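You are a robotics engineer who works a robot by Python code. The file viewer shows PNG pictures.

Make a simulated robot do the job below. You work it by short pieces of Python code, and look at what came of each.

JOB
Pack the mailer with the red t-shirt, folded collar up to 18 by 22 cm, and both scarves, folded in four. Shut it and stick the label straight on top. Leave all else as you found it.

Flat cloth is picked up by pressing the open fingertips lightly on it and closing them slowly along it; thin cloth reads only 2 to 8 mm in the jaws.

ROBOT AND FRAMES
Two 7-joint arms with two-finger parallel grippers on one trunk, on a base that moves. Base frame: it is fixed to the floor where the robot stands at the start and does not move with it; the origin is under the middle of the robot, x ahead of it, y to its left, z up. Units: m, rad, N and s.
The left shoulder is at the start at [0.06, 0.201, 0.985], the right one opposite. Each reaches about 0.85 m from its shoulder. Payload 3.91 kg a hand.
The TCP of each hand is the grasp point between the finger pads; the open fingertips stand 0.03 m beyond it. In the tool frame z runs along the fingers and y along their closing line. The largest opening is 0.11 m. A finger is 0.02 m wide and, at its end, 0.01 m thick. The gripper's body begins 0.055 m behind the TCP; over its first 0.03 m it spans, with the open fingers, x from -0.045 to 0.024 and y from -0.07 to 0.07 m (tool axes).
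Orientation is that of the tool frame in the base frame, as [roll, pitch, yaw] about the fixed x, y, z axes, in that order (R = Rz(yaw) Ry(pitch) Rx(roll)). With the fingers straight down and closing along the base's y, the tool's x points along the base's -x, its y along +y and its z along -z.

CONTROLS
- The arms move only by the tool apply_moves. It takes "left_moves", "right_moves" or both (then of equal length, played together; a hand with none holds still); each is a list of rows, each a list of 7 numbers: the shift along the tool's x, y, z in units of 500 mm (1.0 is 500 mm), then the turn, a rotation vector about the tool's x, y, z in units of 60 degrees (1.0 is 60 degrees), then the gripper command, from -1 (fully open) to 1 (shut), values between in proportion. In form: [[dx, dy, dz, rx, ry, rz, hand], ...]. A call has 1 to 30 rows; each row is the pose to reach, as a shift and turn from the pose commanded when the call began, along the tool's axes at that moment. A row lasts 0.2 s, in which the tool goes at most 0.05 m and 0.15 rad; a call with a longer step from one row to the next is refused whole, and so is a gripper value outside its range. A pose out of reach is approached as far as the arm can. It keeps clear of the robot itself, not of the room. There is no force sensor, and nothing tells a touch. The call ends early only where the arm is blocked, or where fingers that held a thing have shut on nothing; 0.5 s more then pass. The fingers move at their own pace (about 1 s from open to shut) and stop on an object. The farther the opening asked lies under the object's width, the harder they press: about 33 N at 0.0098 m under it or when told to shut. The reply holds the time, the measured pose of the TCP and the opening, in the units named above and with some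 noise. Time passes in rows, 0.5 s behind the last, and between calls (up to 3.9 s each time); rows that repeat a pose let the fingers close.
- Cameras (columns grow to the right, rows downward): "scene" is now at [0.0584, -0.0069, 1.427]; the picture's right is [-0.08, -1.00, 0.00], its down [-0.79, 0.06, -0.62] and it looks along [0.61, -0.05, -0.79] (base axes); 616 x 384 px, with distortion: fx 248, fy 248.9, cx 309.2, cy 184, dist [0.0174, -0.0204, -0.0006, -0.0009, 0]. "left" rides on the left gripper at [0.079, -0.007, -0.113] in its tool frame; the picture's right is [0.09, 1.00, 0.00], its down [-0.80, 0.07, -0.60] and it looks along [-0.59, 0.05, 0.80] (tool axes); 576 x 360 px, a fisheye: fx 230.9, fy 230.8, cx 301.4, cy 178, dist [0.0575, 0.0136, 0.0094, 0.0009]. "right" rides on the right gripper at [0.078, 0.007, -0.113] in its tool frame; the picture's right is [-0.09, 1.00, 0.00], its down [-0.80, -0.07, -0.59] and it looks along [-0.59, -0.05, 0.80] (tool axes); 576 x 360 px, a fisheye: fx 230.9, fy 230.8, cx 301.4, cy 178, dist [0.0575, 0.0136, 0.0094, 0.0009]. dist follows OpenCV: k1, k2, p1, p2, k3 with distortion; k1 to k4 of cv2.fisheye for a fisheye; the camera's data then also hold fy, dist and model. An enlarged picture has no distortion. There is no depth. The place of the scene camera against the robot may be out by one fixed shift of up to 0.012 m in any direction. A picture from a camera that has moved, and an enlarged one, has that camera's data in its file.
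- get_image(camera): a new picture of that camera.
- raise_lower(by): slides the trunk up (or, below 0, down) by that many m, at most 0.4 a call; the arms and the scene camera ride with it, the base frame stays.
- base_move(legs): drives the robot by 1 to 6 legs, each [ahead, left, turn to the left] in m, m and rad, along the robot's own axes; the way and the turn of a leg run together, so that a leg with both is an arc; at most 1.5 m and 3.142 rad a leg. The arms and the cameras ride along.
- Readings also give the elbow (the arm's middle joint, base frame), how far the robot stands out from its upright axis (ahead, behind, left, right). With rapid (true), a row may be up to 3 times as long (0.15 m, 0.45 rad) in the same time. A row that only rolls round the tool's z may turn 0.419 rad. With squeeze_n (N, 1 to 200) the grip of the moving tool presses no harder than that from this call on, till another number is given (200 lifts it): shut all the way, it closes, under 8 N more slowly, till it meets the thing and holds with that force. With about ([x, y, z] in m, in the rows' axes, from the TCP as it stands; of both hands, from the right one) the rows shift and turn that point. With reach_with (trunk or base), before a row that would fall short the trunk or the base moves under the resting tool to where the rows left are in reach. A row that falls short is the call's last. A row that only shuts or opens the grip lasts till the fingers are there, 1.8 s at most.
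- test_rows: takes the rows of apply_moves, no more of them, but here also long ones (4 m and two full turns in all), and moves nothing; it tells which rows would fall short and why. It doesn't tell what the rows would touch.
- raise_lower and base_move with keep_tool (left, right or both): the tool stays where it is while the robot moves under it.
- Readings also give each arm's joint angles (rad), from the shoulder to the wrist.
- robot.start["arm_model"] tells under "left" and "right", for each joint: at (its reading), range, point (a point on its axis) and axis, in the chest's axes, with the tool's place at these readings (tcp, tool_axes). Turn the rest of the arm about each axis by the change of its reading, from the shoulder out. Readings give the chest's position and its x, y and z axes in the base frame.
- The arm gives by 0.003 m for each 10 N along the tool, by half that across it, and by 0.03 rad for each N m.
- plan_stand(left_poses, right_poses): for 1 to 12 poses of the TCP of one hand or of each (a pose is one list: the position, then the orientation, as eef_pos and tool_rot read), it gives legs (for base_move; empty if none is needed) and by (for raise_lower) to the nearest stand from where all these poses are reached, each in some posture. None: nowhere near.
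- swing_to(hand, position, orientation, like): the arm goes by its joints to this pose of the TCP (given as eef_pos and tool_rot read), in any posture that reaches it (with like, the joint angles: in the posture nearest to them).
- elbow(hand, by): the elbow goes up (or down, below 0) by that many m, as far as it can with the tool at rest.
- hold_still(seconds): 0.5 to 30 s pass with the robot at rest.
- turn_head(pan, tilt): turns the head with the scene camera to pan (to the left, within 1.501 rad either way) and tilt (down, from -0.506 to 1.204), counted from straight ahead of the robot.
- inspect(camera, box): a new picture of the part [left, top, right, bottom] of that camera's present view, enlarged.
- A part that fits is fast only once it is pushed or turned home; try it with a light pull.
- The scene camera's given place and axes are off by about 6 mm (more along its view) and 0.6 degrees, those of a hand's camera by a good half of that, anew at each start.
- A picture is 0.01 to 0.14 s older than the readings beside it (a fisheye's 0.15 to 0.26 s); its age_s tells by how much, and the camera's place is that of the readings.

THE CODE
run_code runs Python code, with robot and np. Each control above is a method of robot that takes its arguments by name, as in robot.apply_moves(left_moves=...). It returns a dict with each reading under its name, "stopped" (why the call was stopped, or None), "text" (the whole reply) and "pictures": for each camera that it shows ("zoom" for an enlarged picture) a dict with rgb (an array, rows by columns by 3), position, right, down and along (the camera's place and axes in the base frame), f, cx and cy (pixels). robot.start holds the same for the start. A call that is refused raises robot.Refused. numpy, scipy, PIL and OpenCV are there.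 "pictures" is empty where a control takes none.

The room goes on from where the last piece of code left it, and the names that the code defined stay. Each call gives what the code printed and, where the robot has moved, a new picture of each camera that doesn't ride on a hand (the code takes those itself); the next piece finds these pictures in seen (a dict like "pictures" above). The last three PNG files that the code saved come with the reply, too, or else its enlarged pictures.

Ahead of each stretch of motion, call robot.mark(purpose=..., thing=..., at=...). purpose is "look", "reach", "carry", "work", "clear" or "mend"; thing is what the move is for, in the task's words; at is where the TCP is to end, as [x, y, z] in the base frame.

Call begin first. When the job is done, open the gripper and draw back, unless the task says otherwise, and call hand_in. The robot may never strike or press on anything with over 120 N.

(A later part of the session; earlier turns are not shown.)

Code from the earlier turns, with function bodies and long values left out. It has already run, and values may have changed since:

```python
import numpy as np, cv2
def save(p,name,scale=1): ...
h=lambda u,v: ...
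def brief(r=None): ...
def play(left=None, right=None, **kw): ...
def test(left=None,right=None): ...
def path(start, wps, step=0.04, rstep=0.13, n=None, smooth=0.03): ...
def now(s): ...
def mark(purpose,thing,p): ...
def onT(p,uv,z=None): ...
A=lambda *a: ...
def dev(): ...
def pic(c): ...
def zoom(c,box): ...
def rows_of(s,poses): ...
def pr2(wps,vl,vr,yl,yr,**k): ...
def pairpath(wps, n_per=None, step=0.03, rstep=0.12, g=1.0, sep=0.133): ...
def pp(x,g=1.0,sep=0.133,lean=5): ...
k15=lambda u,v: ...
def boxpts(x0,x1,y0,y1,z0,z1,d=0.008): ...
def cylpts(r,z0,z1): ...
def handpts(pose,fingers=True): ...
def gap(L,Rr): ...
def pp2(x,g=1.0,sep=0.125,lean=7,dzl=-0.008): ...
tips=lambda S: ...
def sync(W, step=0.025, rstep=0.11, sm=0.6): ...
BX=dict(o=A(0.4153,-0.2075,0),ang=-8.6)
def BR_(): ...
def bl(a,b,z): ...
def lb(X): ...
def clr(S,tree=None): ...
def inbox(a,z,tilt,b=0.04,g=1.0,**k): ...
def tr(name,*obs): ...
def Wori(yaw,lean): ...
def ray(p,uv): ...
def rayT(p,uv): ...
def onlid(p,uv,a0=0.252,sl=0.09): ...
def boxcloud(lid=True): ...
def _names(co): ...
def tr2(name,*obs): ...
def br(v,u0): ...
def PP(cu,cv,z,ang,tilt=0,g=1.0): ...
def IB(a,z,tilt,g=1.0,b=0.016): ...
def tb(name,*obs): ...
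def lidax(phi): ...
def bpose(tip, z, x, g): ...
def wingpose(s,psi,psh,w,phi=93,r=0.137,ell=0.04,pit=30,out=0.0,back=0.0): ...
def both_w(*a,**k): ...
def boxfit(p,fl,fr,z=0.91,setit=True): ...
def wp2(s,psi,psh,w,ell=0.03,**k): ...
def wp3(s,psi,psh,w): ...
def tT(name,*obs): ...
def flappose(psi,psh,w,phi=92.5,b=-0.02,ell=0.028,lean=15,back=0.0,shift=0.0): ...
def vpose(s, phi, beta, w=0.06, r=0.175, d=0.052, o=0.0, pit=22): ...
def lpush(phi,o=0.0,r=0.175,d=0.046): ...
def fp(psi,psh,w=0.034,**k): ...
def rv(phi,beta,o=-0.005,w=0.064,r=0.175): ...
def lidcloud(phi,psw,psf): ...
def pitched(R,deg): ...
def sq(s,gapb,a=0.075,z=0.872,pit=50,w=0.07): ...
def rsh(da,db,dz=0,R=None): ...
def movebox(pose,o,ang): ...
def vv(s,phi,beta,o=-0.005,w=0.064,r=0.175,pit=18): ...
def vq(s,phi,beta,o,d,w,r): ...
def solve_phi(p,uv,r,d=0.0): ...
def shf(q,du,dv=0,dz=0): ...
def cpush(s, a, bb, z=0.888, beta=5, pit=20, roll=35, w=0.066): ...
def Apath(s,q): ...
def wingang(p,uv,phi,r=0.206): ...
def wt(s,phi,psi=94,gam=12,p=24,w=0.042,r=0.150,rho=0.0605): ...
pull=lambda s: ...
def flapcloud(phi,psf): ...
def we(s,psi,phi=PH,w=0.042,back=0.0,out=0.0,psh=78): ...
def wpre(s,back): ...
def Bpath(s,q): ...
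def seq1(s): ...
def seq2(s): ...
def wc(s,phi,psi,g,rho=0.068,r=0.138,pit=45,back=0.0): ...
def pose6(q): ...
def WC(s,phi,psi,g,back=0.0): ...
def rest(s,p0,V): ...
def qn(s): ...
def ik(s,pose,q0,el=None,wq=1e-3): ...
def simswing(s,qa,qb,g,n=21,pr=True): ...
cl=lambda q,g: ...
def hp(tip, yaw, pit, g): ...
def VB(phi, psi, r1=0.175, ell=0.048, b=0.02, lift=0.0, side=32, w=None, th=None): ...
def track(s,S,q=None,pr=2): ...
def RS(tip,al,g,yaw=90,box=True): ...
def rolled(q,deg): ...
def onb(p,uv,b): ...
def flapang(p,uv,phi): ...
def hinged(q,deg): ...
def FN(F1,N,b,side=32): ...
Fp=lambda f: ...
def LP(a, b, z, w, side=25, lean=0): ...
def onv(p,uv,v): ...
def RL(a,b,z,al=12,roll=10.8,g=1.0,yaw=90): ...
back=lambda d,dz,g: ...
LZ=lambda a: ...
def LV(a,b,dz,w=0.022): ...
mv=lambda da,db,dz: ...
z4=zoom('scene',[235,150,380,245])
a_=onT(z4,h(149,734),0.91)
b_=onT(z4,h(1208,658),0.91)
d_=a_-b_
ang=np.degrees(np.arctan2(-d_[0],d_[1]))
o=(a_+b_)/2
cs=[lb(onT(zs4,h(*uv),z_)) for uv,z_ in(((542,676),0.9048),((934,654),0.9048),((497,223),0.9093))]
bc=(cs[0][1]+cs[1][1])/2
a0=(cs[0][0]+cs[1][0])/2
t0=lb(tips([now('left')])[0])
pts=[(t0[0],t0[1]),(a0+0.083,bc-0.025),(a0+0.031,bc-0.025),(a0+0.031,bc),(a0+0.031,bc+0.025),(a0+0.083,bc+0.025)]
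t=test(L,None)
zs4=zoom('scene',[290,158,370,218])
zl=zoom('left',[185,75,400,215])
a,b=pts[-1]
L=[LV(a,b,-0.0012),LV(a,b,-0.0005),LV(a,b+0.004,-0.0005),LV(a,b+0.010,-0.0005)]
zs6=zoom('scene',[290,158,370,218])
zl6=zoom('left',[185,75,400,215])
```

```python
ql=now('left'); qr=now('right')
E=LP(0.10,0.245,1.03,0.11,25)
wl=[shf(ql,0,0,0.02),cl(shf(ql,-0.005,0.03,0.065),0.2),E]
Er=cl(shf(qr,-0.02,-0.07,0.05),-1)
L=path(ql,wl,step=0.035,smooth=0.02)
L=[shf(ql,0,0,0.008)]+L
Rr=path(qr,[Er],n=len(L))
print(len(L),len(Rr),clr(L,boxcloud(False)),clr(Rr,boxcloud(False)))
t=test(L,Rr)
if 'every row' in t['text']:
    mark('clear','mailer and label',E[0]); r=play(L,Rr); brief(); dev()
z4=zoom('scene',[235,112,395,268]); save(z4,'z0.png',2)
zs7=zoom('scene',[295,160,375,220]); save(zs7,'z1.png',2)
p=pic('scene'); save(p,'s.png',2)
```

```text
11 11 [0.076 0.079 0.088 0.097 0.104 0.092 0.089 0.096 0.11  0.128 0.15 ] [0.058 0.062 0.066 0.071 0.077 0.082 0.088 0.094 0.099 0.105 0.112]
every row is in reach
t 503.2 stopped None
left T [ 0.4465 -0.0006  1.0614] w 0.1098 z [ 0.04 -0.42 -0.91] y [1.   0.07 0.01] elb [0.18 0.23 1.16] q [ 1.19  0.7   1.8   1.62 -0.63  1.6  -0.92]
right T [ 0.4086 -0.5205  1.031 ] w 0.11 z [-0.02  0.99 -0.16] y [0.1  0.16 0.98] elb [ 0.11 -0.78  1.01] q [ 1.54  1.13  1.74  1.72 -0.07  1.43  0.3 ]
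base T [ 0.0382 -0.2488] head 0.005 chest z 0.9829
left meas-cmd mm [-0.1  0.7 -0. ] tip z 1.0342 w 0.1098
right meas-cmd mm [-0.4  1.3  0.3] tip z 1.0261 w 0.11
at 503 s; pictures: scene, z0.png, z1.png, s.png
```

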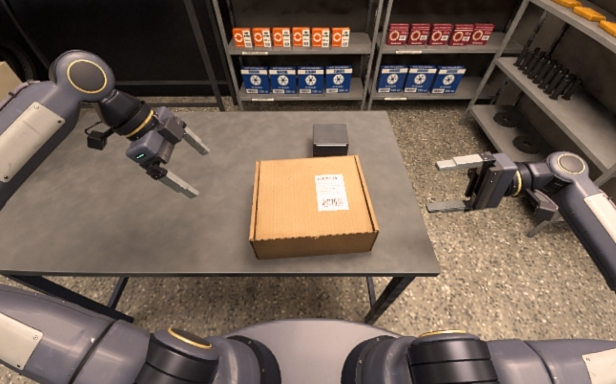

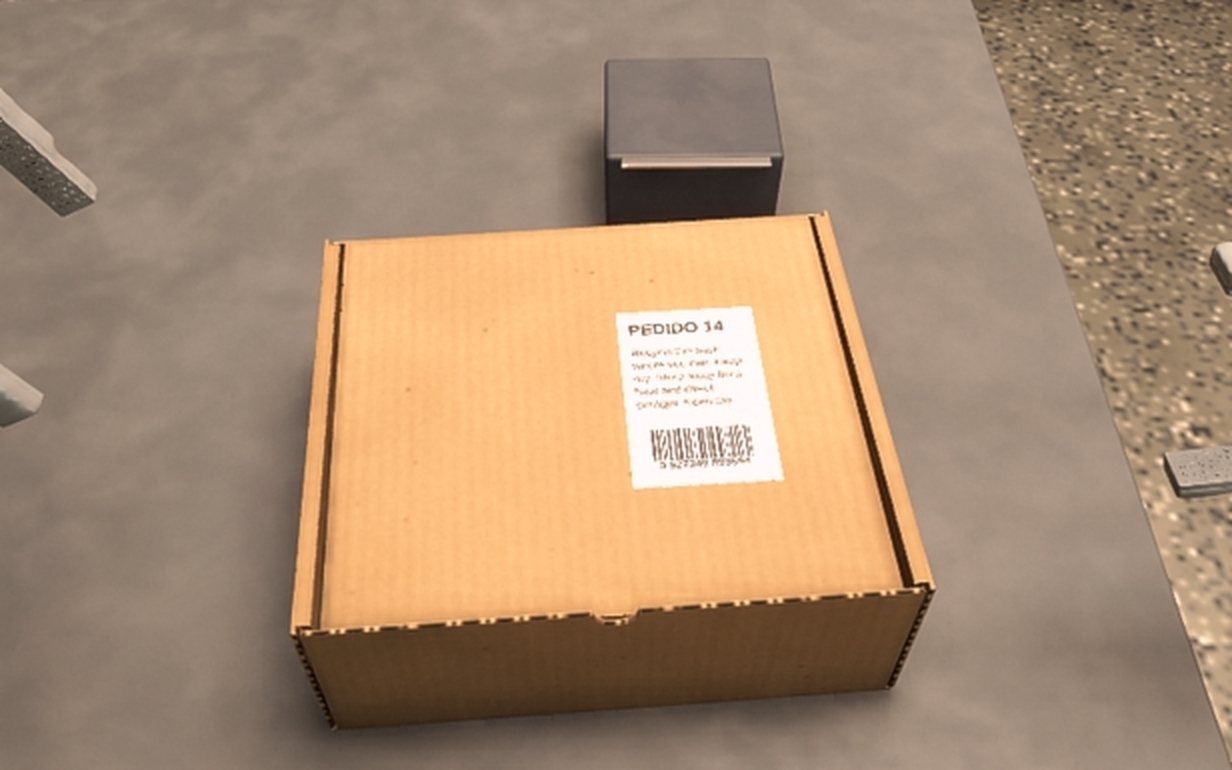

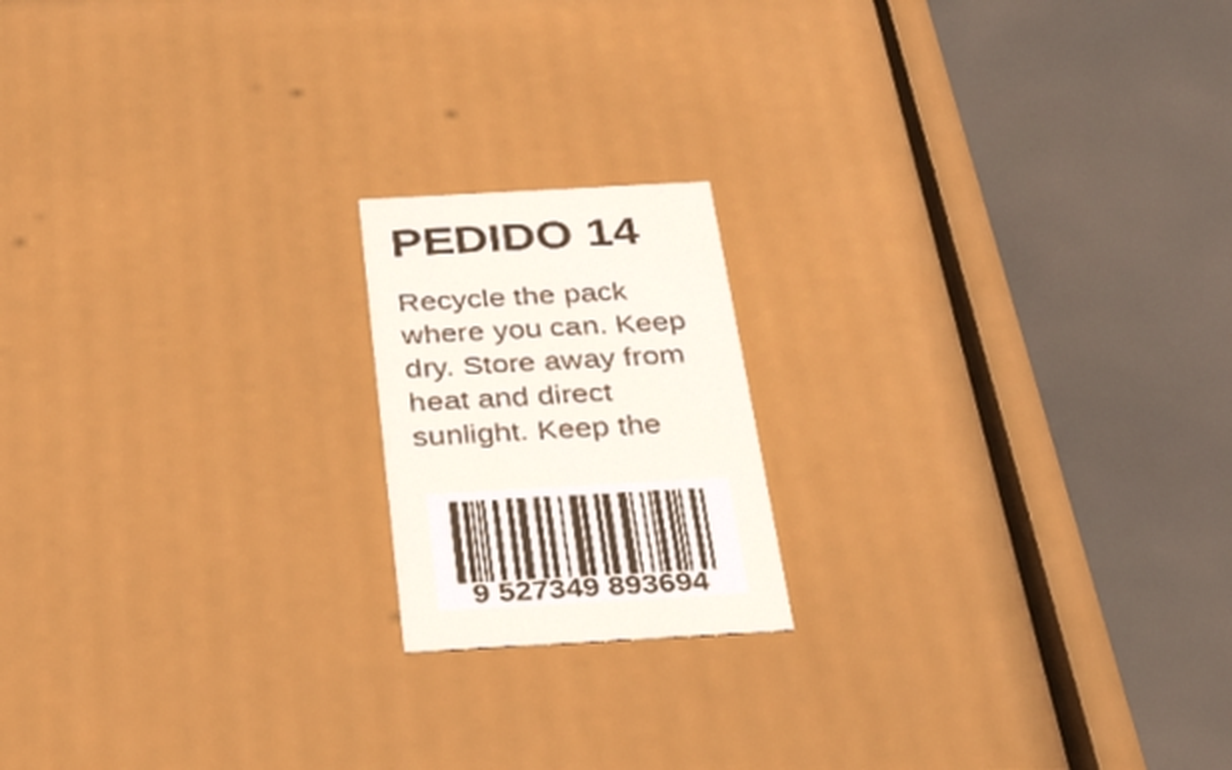

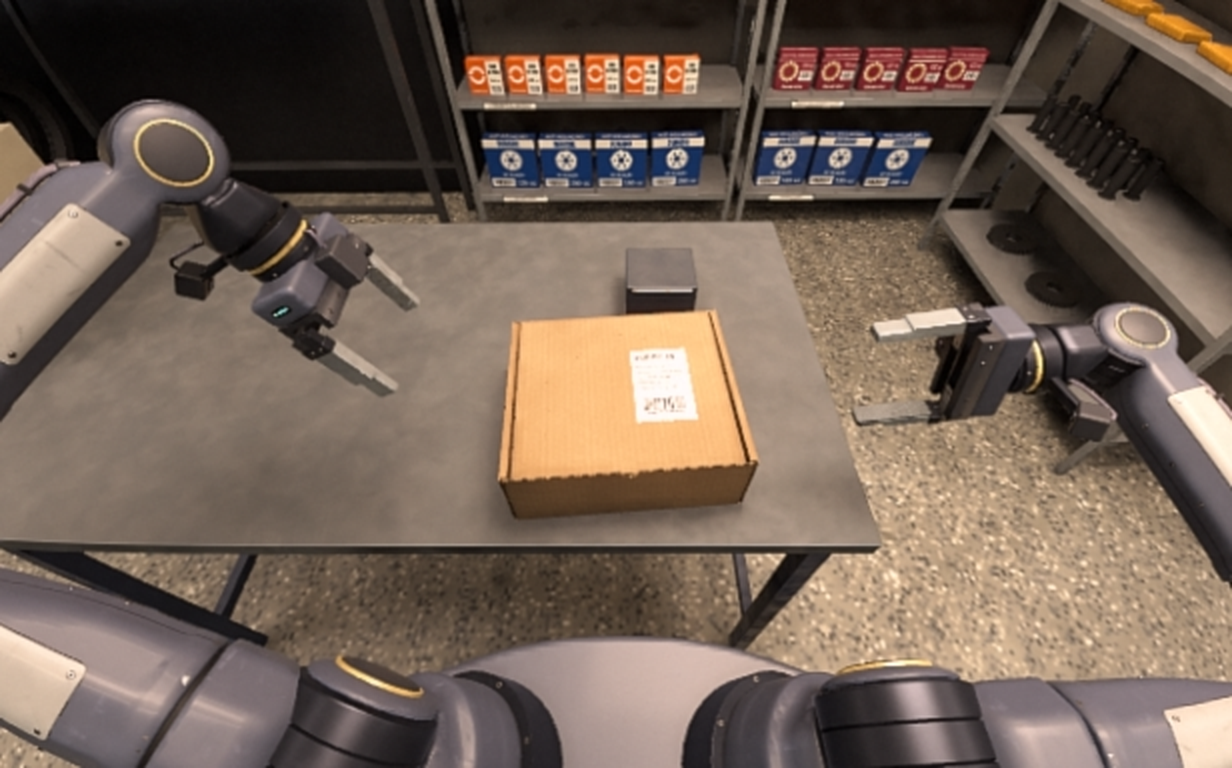

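```python
a_=onT(z4,h(290,636),0.91); b_=onT(z4,h(935,588),0.91); d_=a_-b_
ang=np.degrees(np.arctan2(-d_[0],d_[1])); o=(a_+b_)/2; o[2]=0; BX['o']=o; BX['ang']=ang
print('box',o.round(4),round(ang,2),'centre shift from start',np.linalg.norm(bl(0.126,0,0)[:2]-A(0.394+0.126,-0.245,0)[:2]).round(3))
c={n:lb(onT(zs7,h(*uv),z_)) for n,uv,z_ in(('FL',(404,653),0.9048),('FR',(795,630),0.9048),('BL',(358,199),0.9093),('BR',(711,181),0.9093))}
for n in c: print(n,c[n].round(4))
for a,b in(('BL','FL'),('BR','FR')): d=c[a]-c[b]; print('side',np.degrees(np.arctan2(d[1],d[0])).round(2))
for a,b in(('FL','FR'),('BL','BR')): d=c[a]-c[b]; print('end',np.degrees(np.arctan2(-d[0],d[1])).round(2))
print('dispenser front',onT(z4,h(607,157),0.875).round(3),onT(z4,h(782,156),0.875).round(3))
pl=pic('left'); save(pl,'l.png',2); pr=pic('right'); save(pr,'r.png',2)
```

```text
box [ 0.364  -0.2543  0.    ] 4.56 centre shift from start 0.03
FL [ 0.0706 -0.0154  0.9048]
FR [ 0.0696 -0.0919  0.9048]
BL [ 0.1848 -0.0171  0.9093]
BR [ 0.1835 -0.0938  0.9093]
side -0.88
side -0.96
end -0.74
end -0.92
dispenser front [ 0.721 -0.254  0.875] [ 0.721 -0.371  0.875]
at 503 s; pictures: l.png, r.png
```

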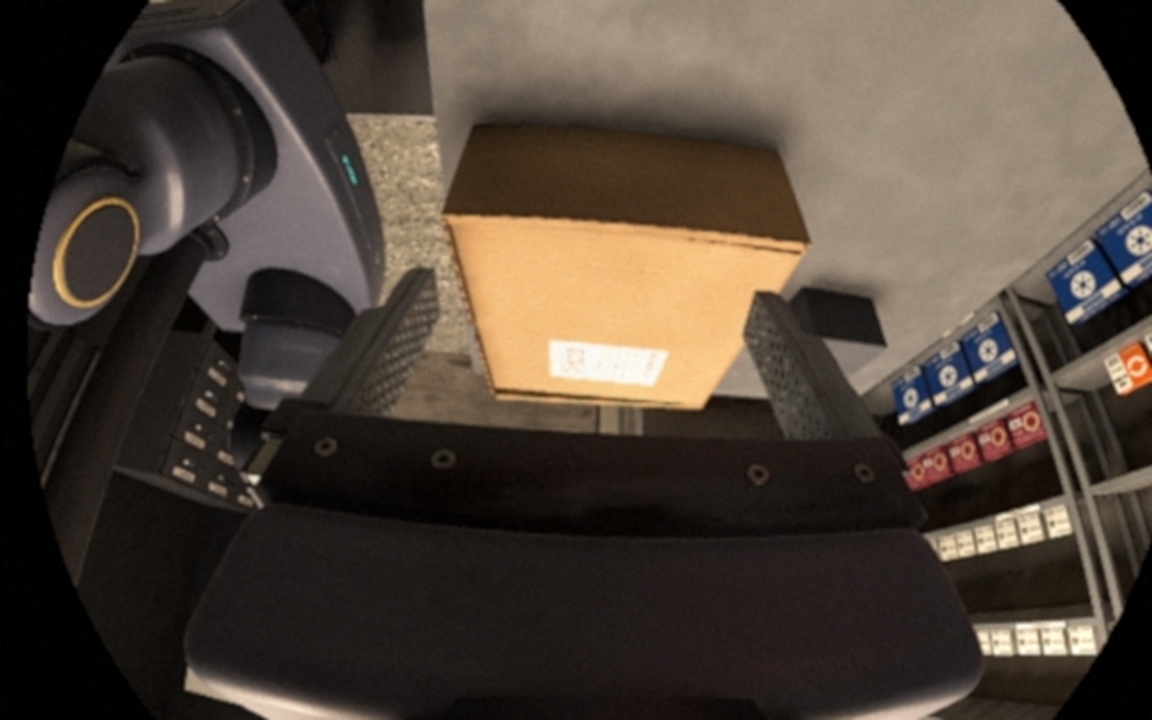

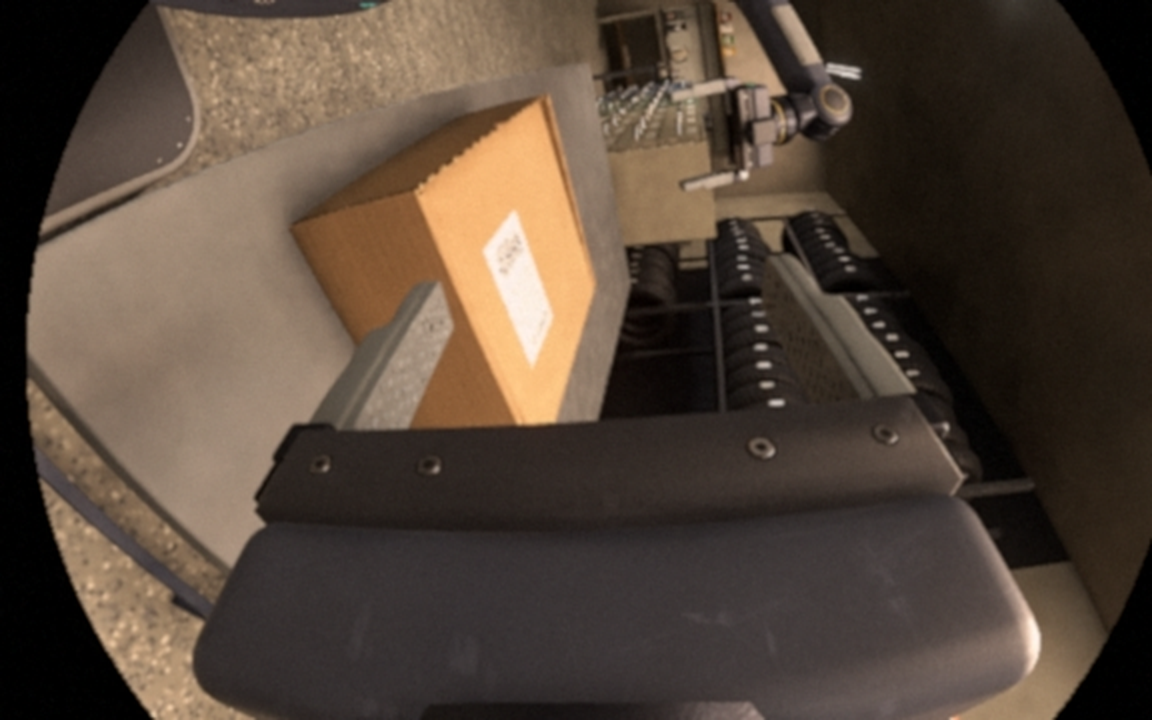

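Request:
hand_in()

```text
Handed in.
```

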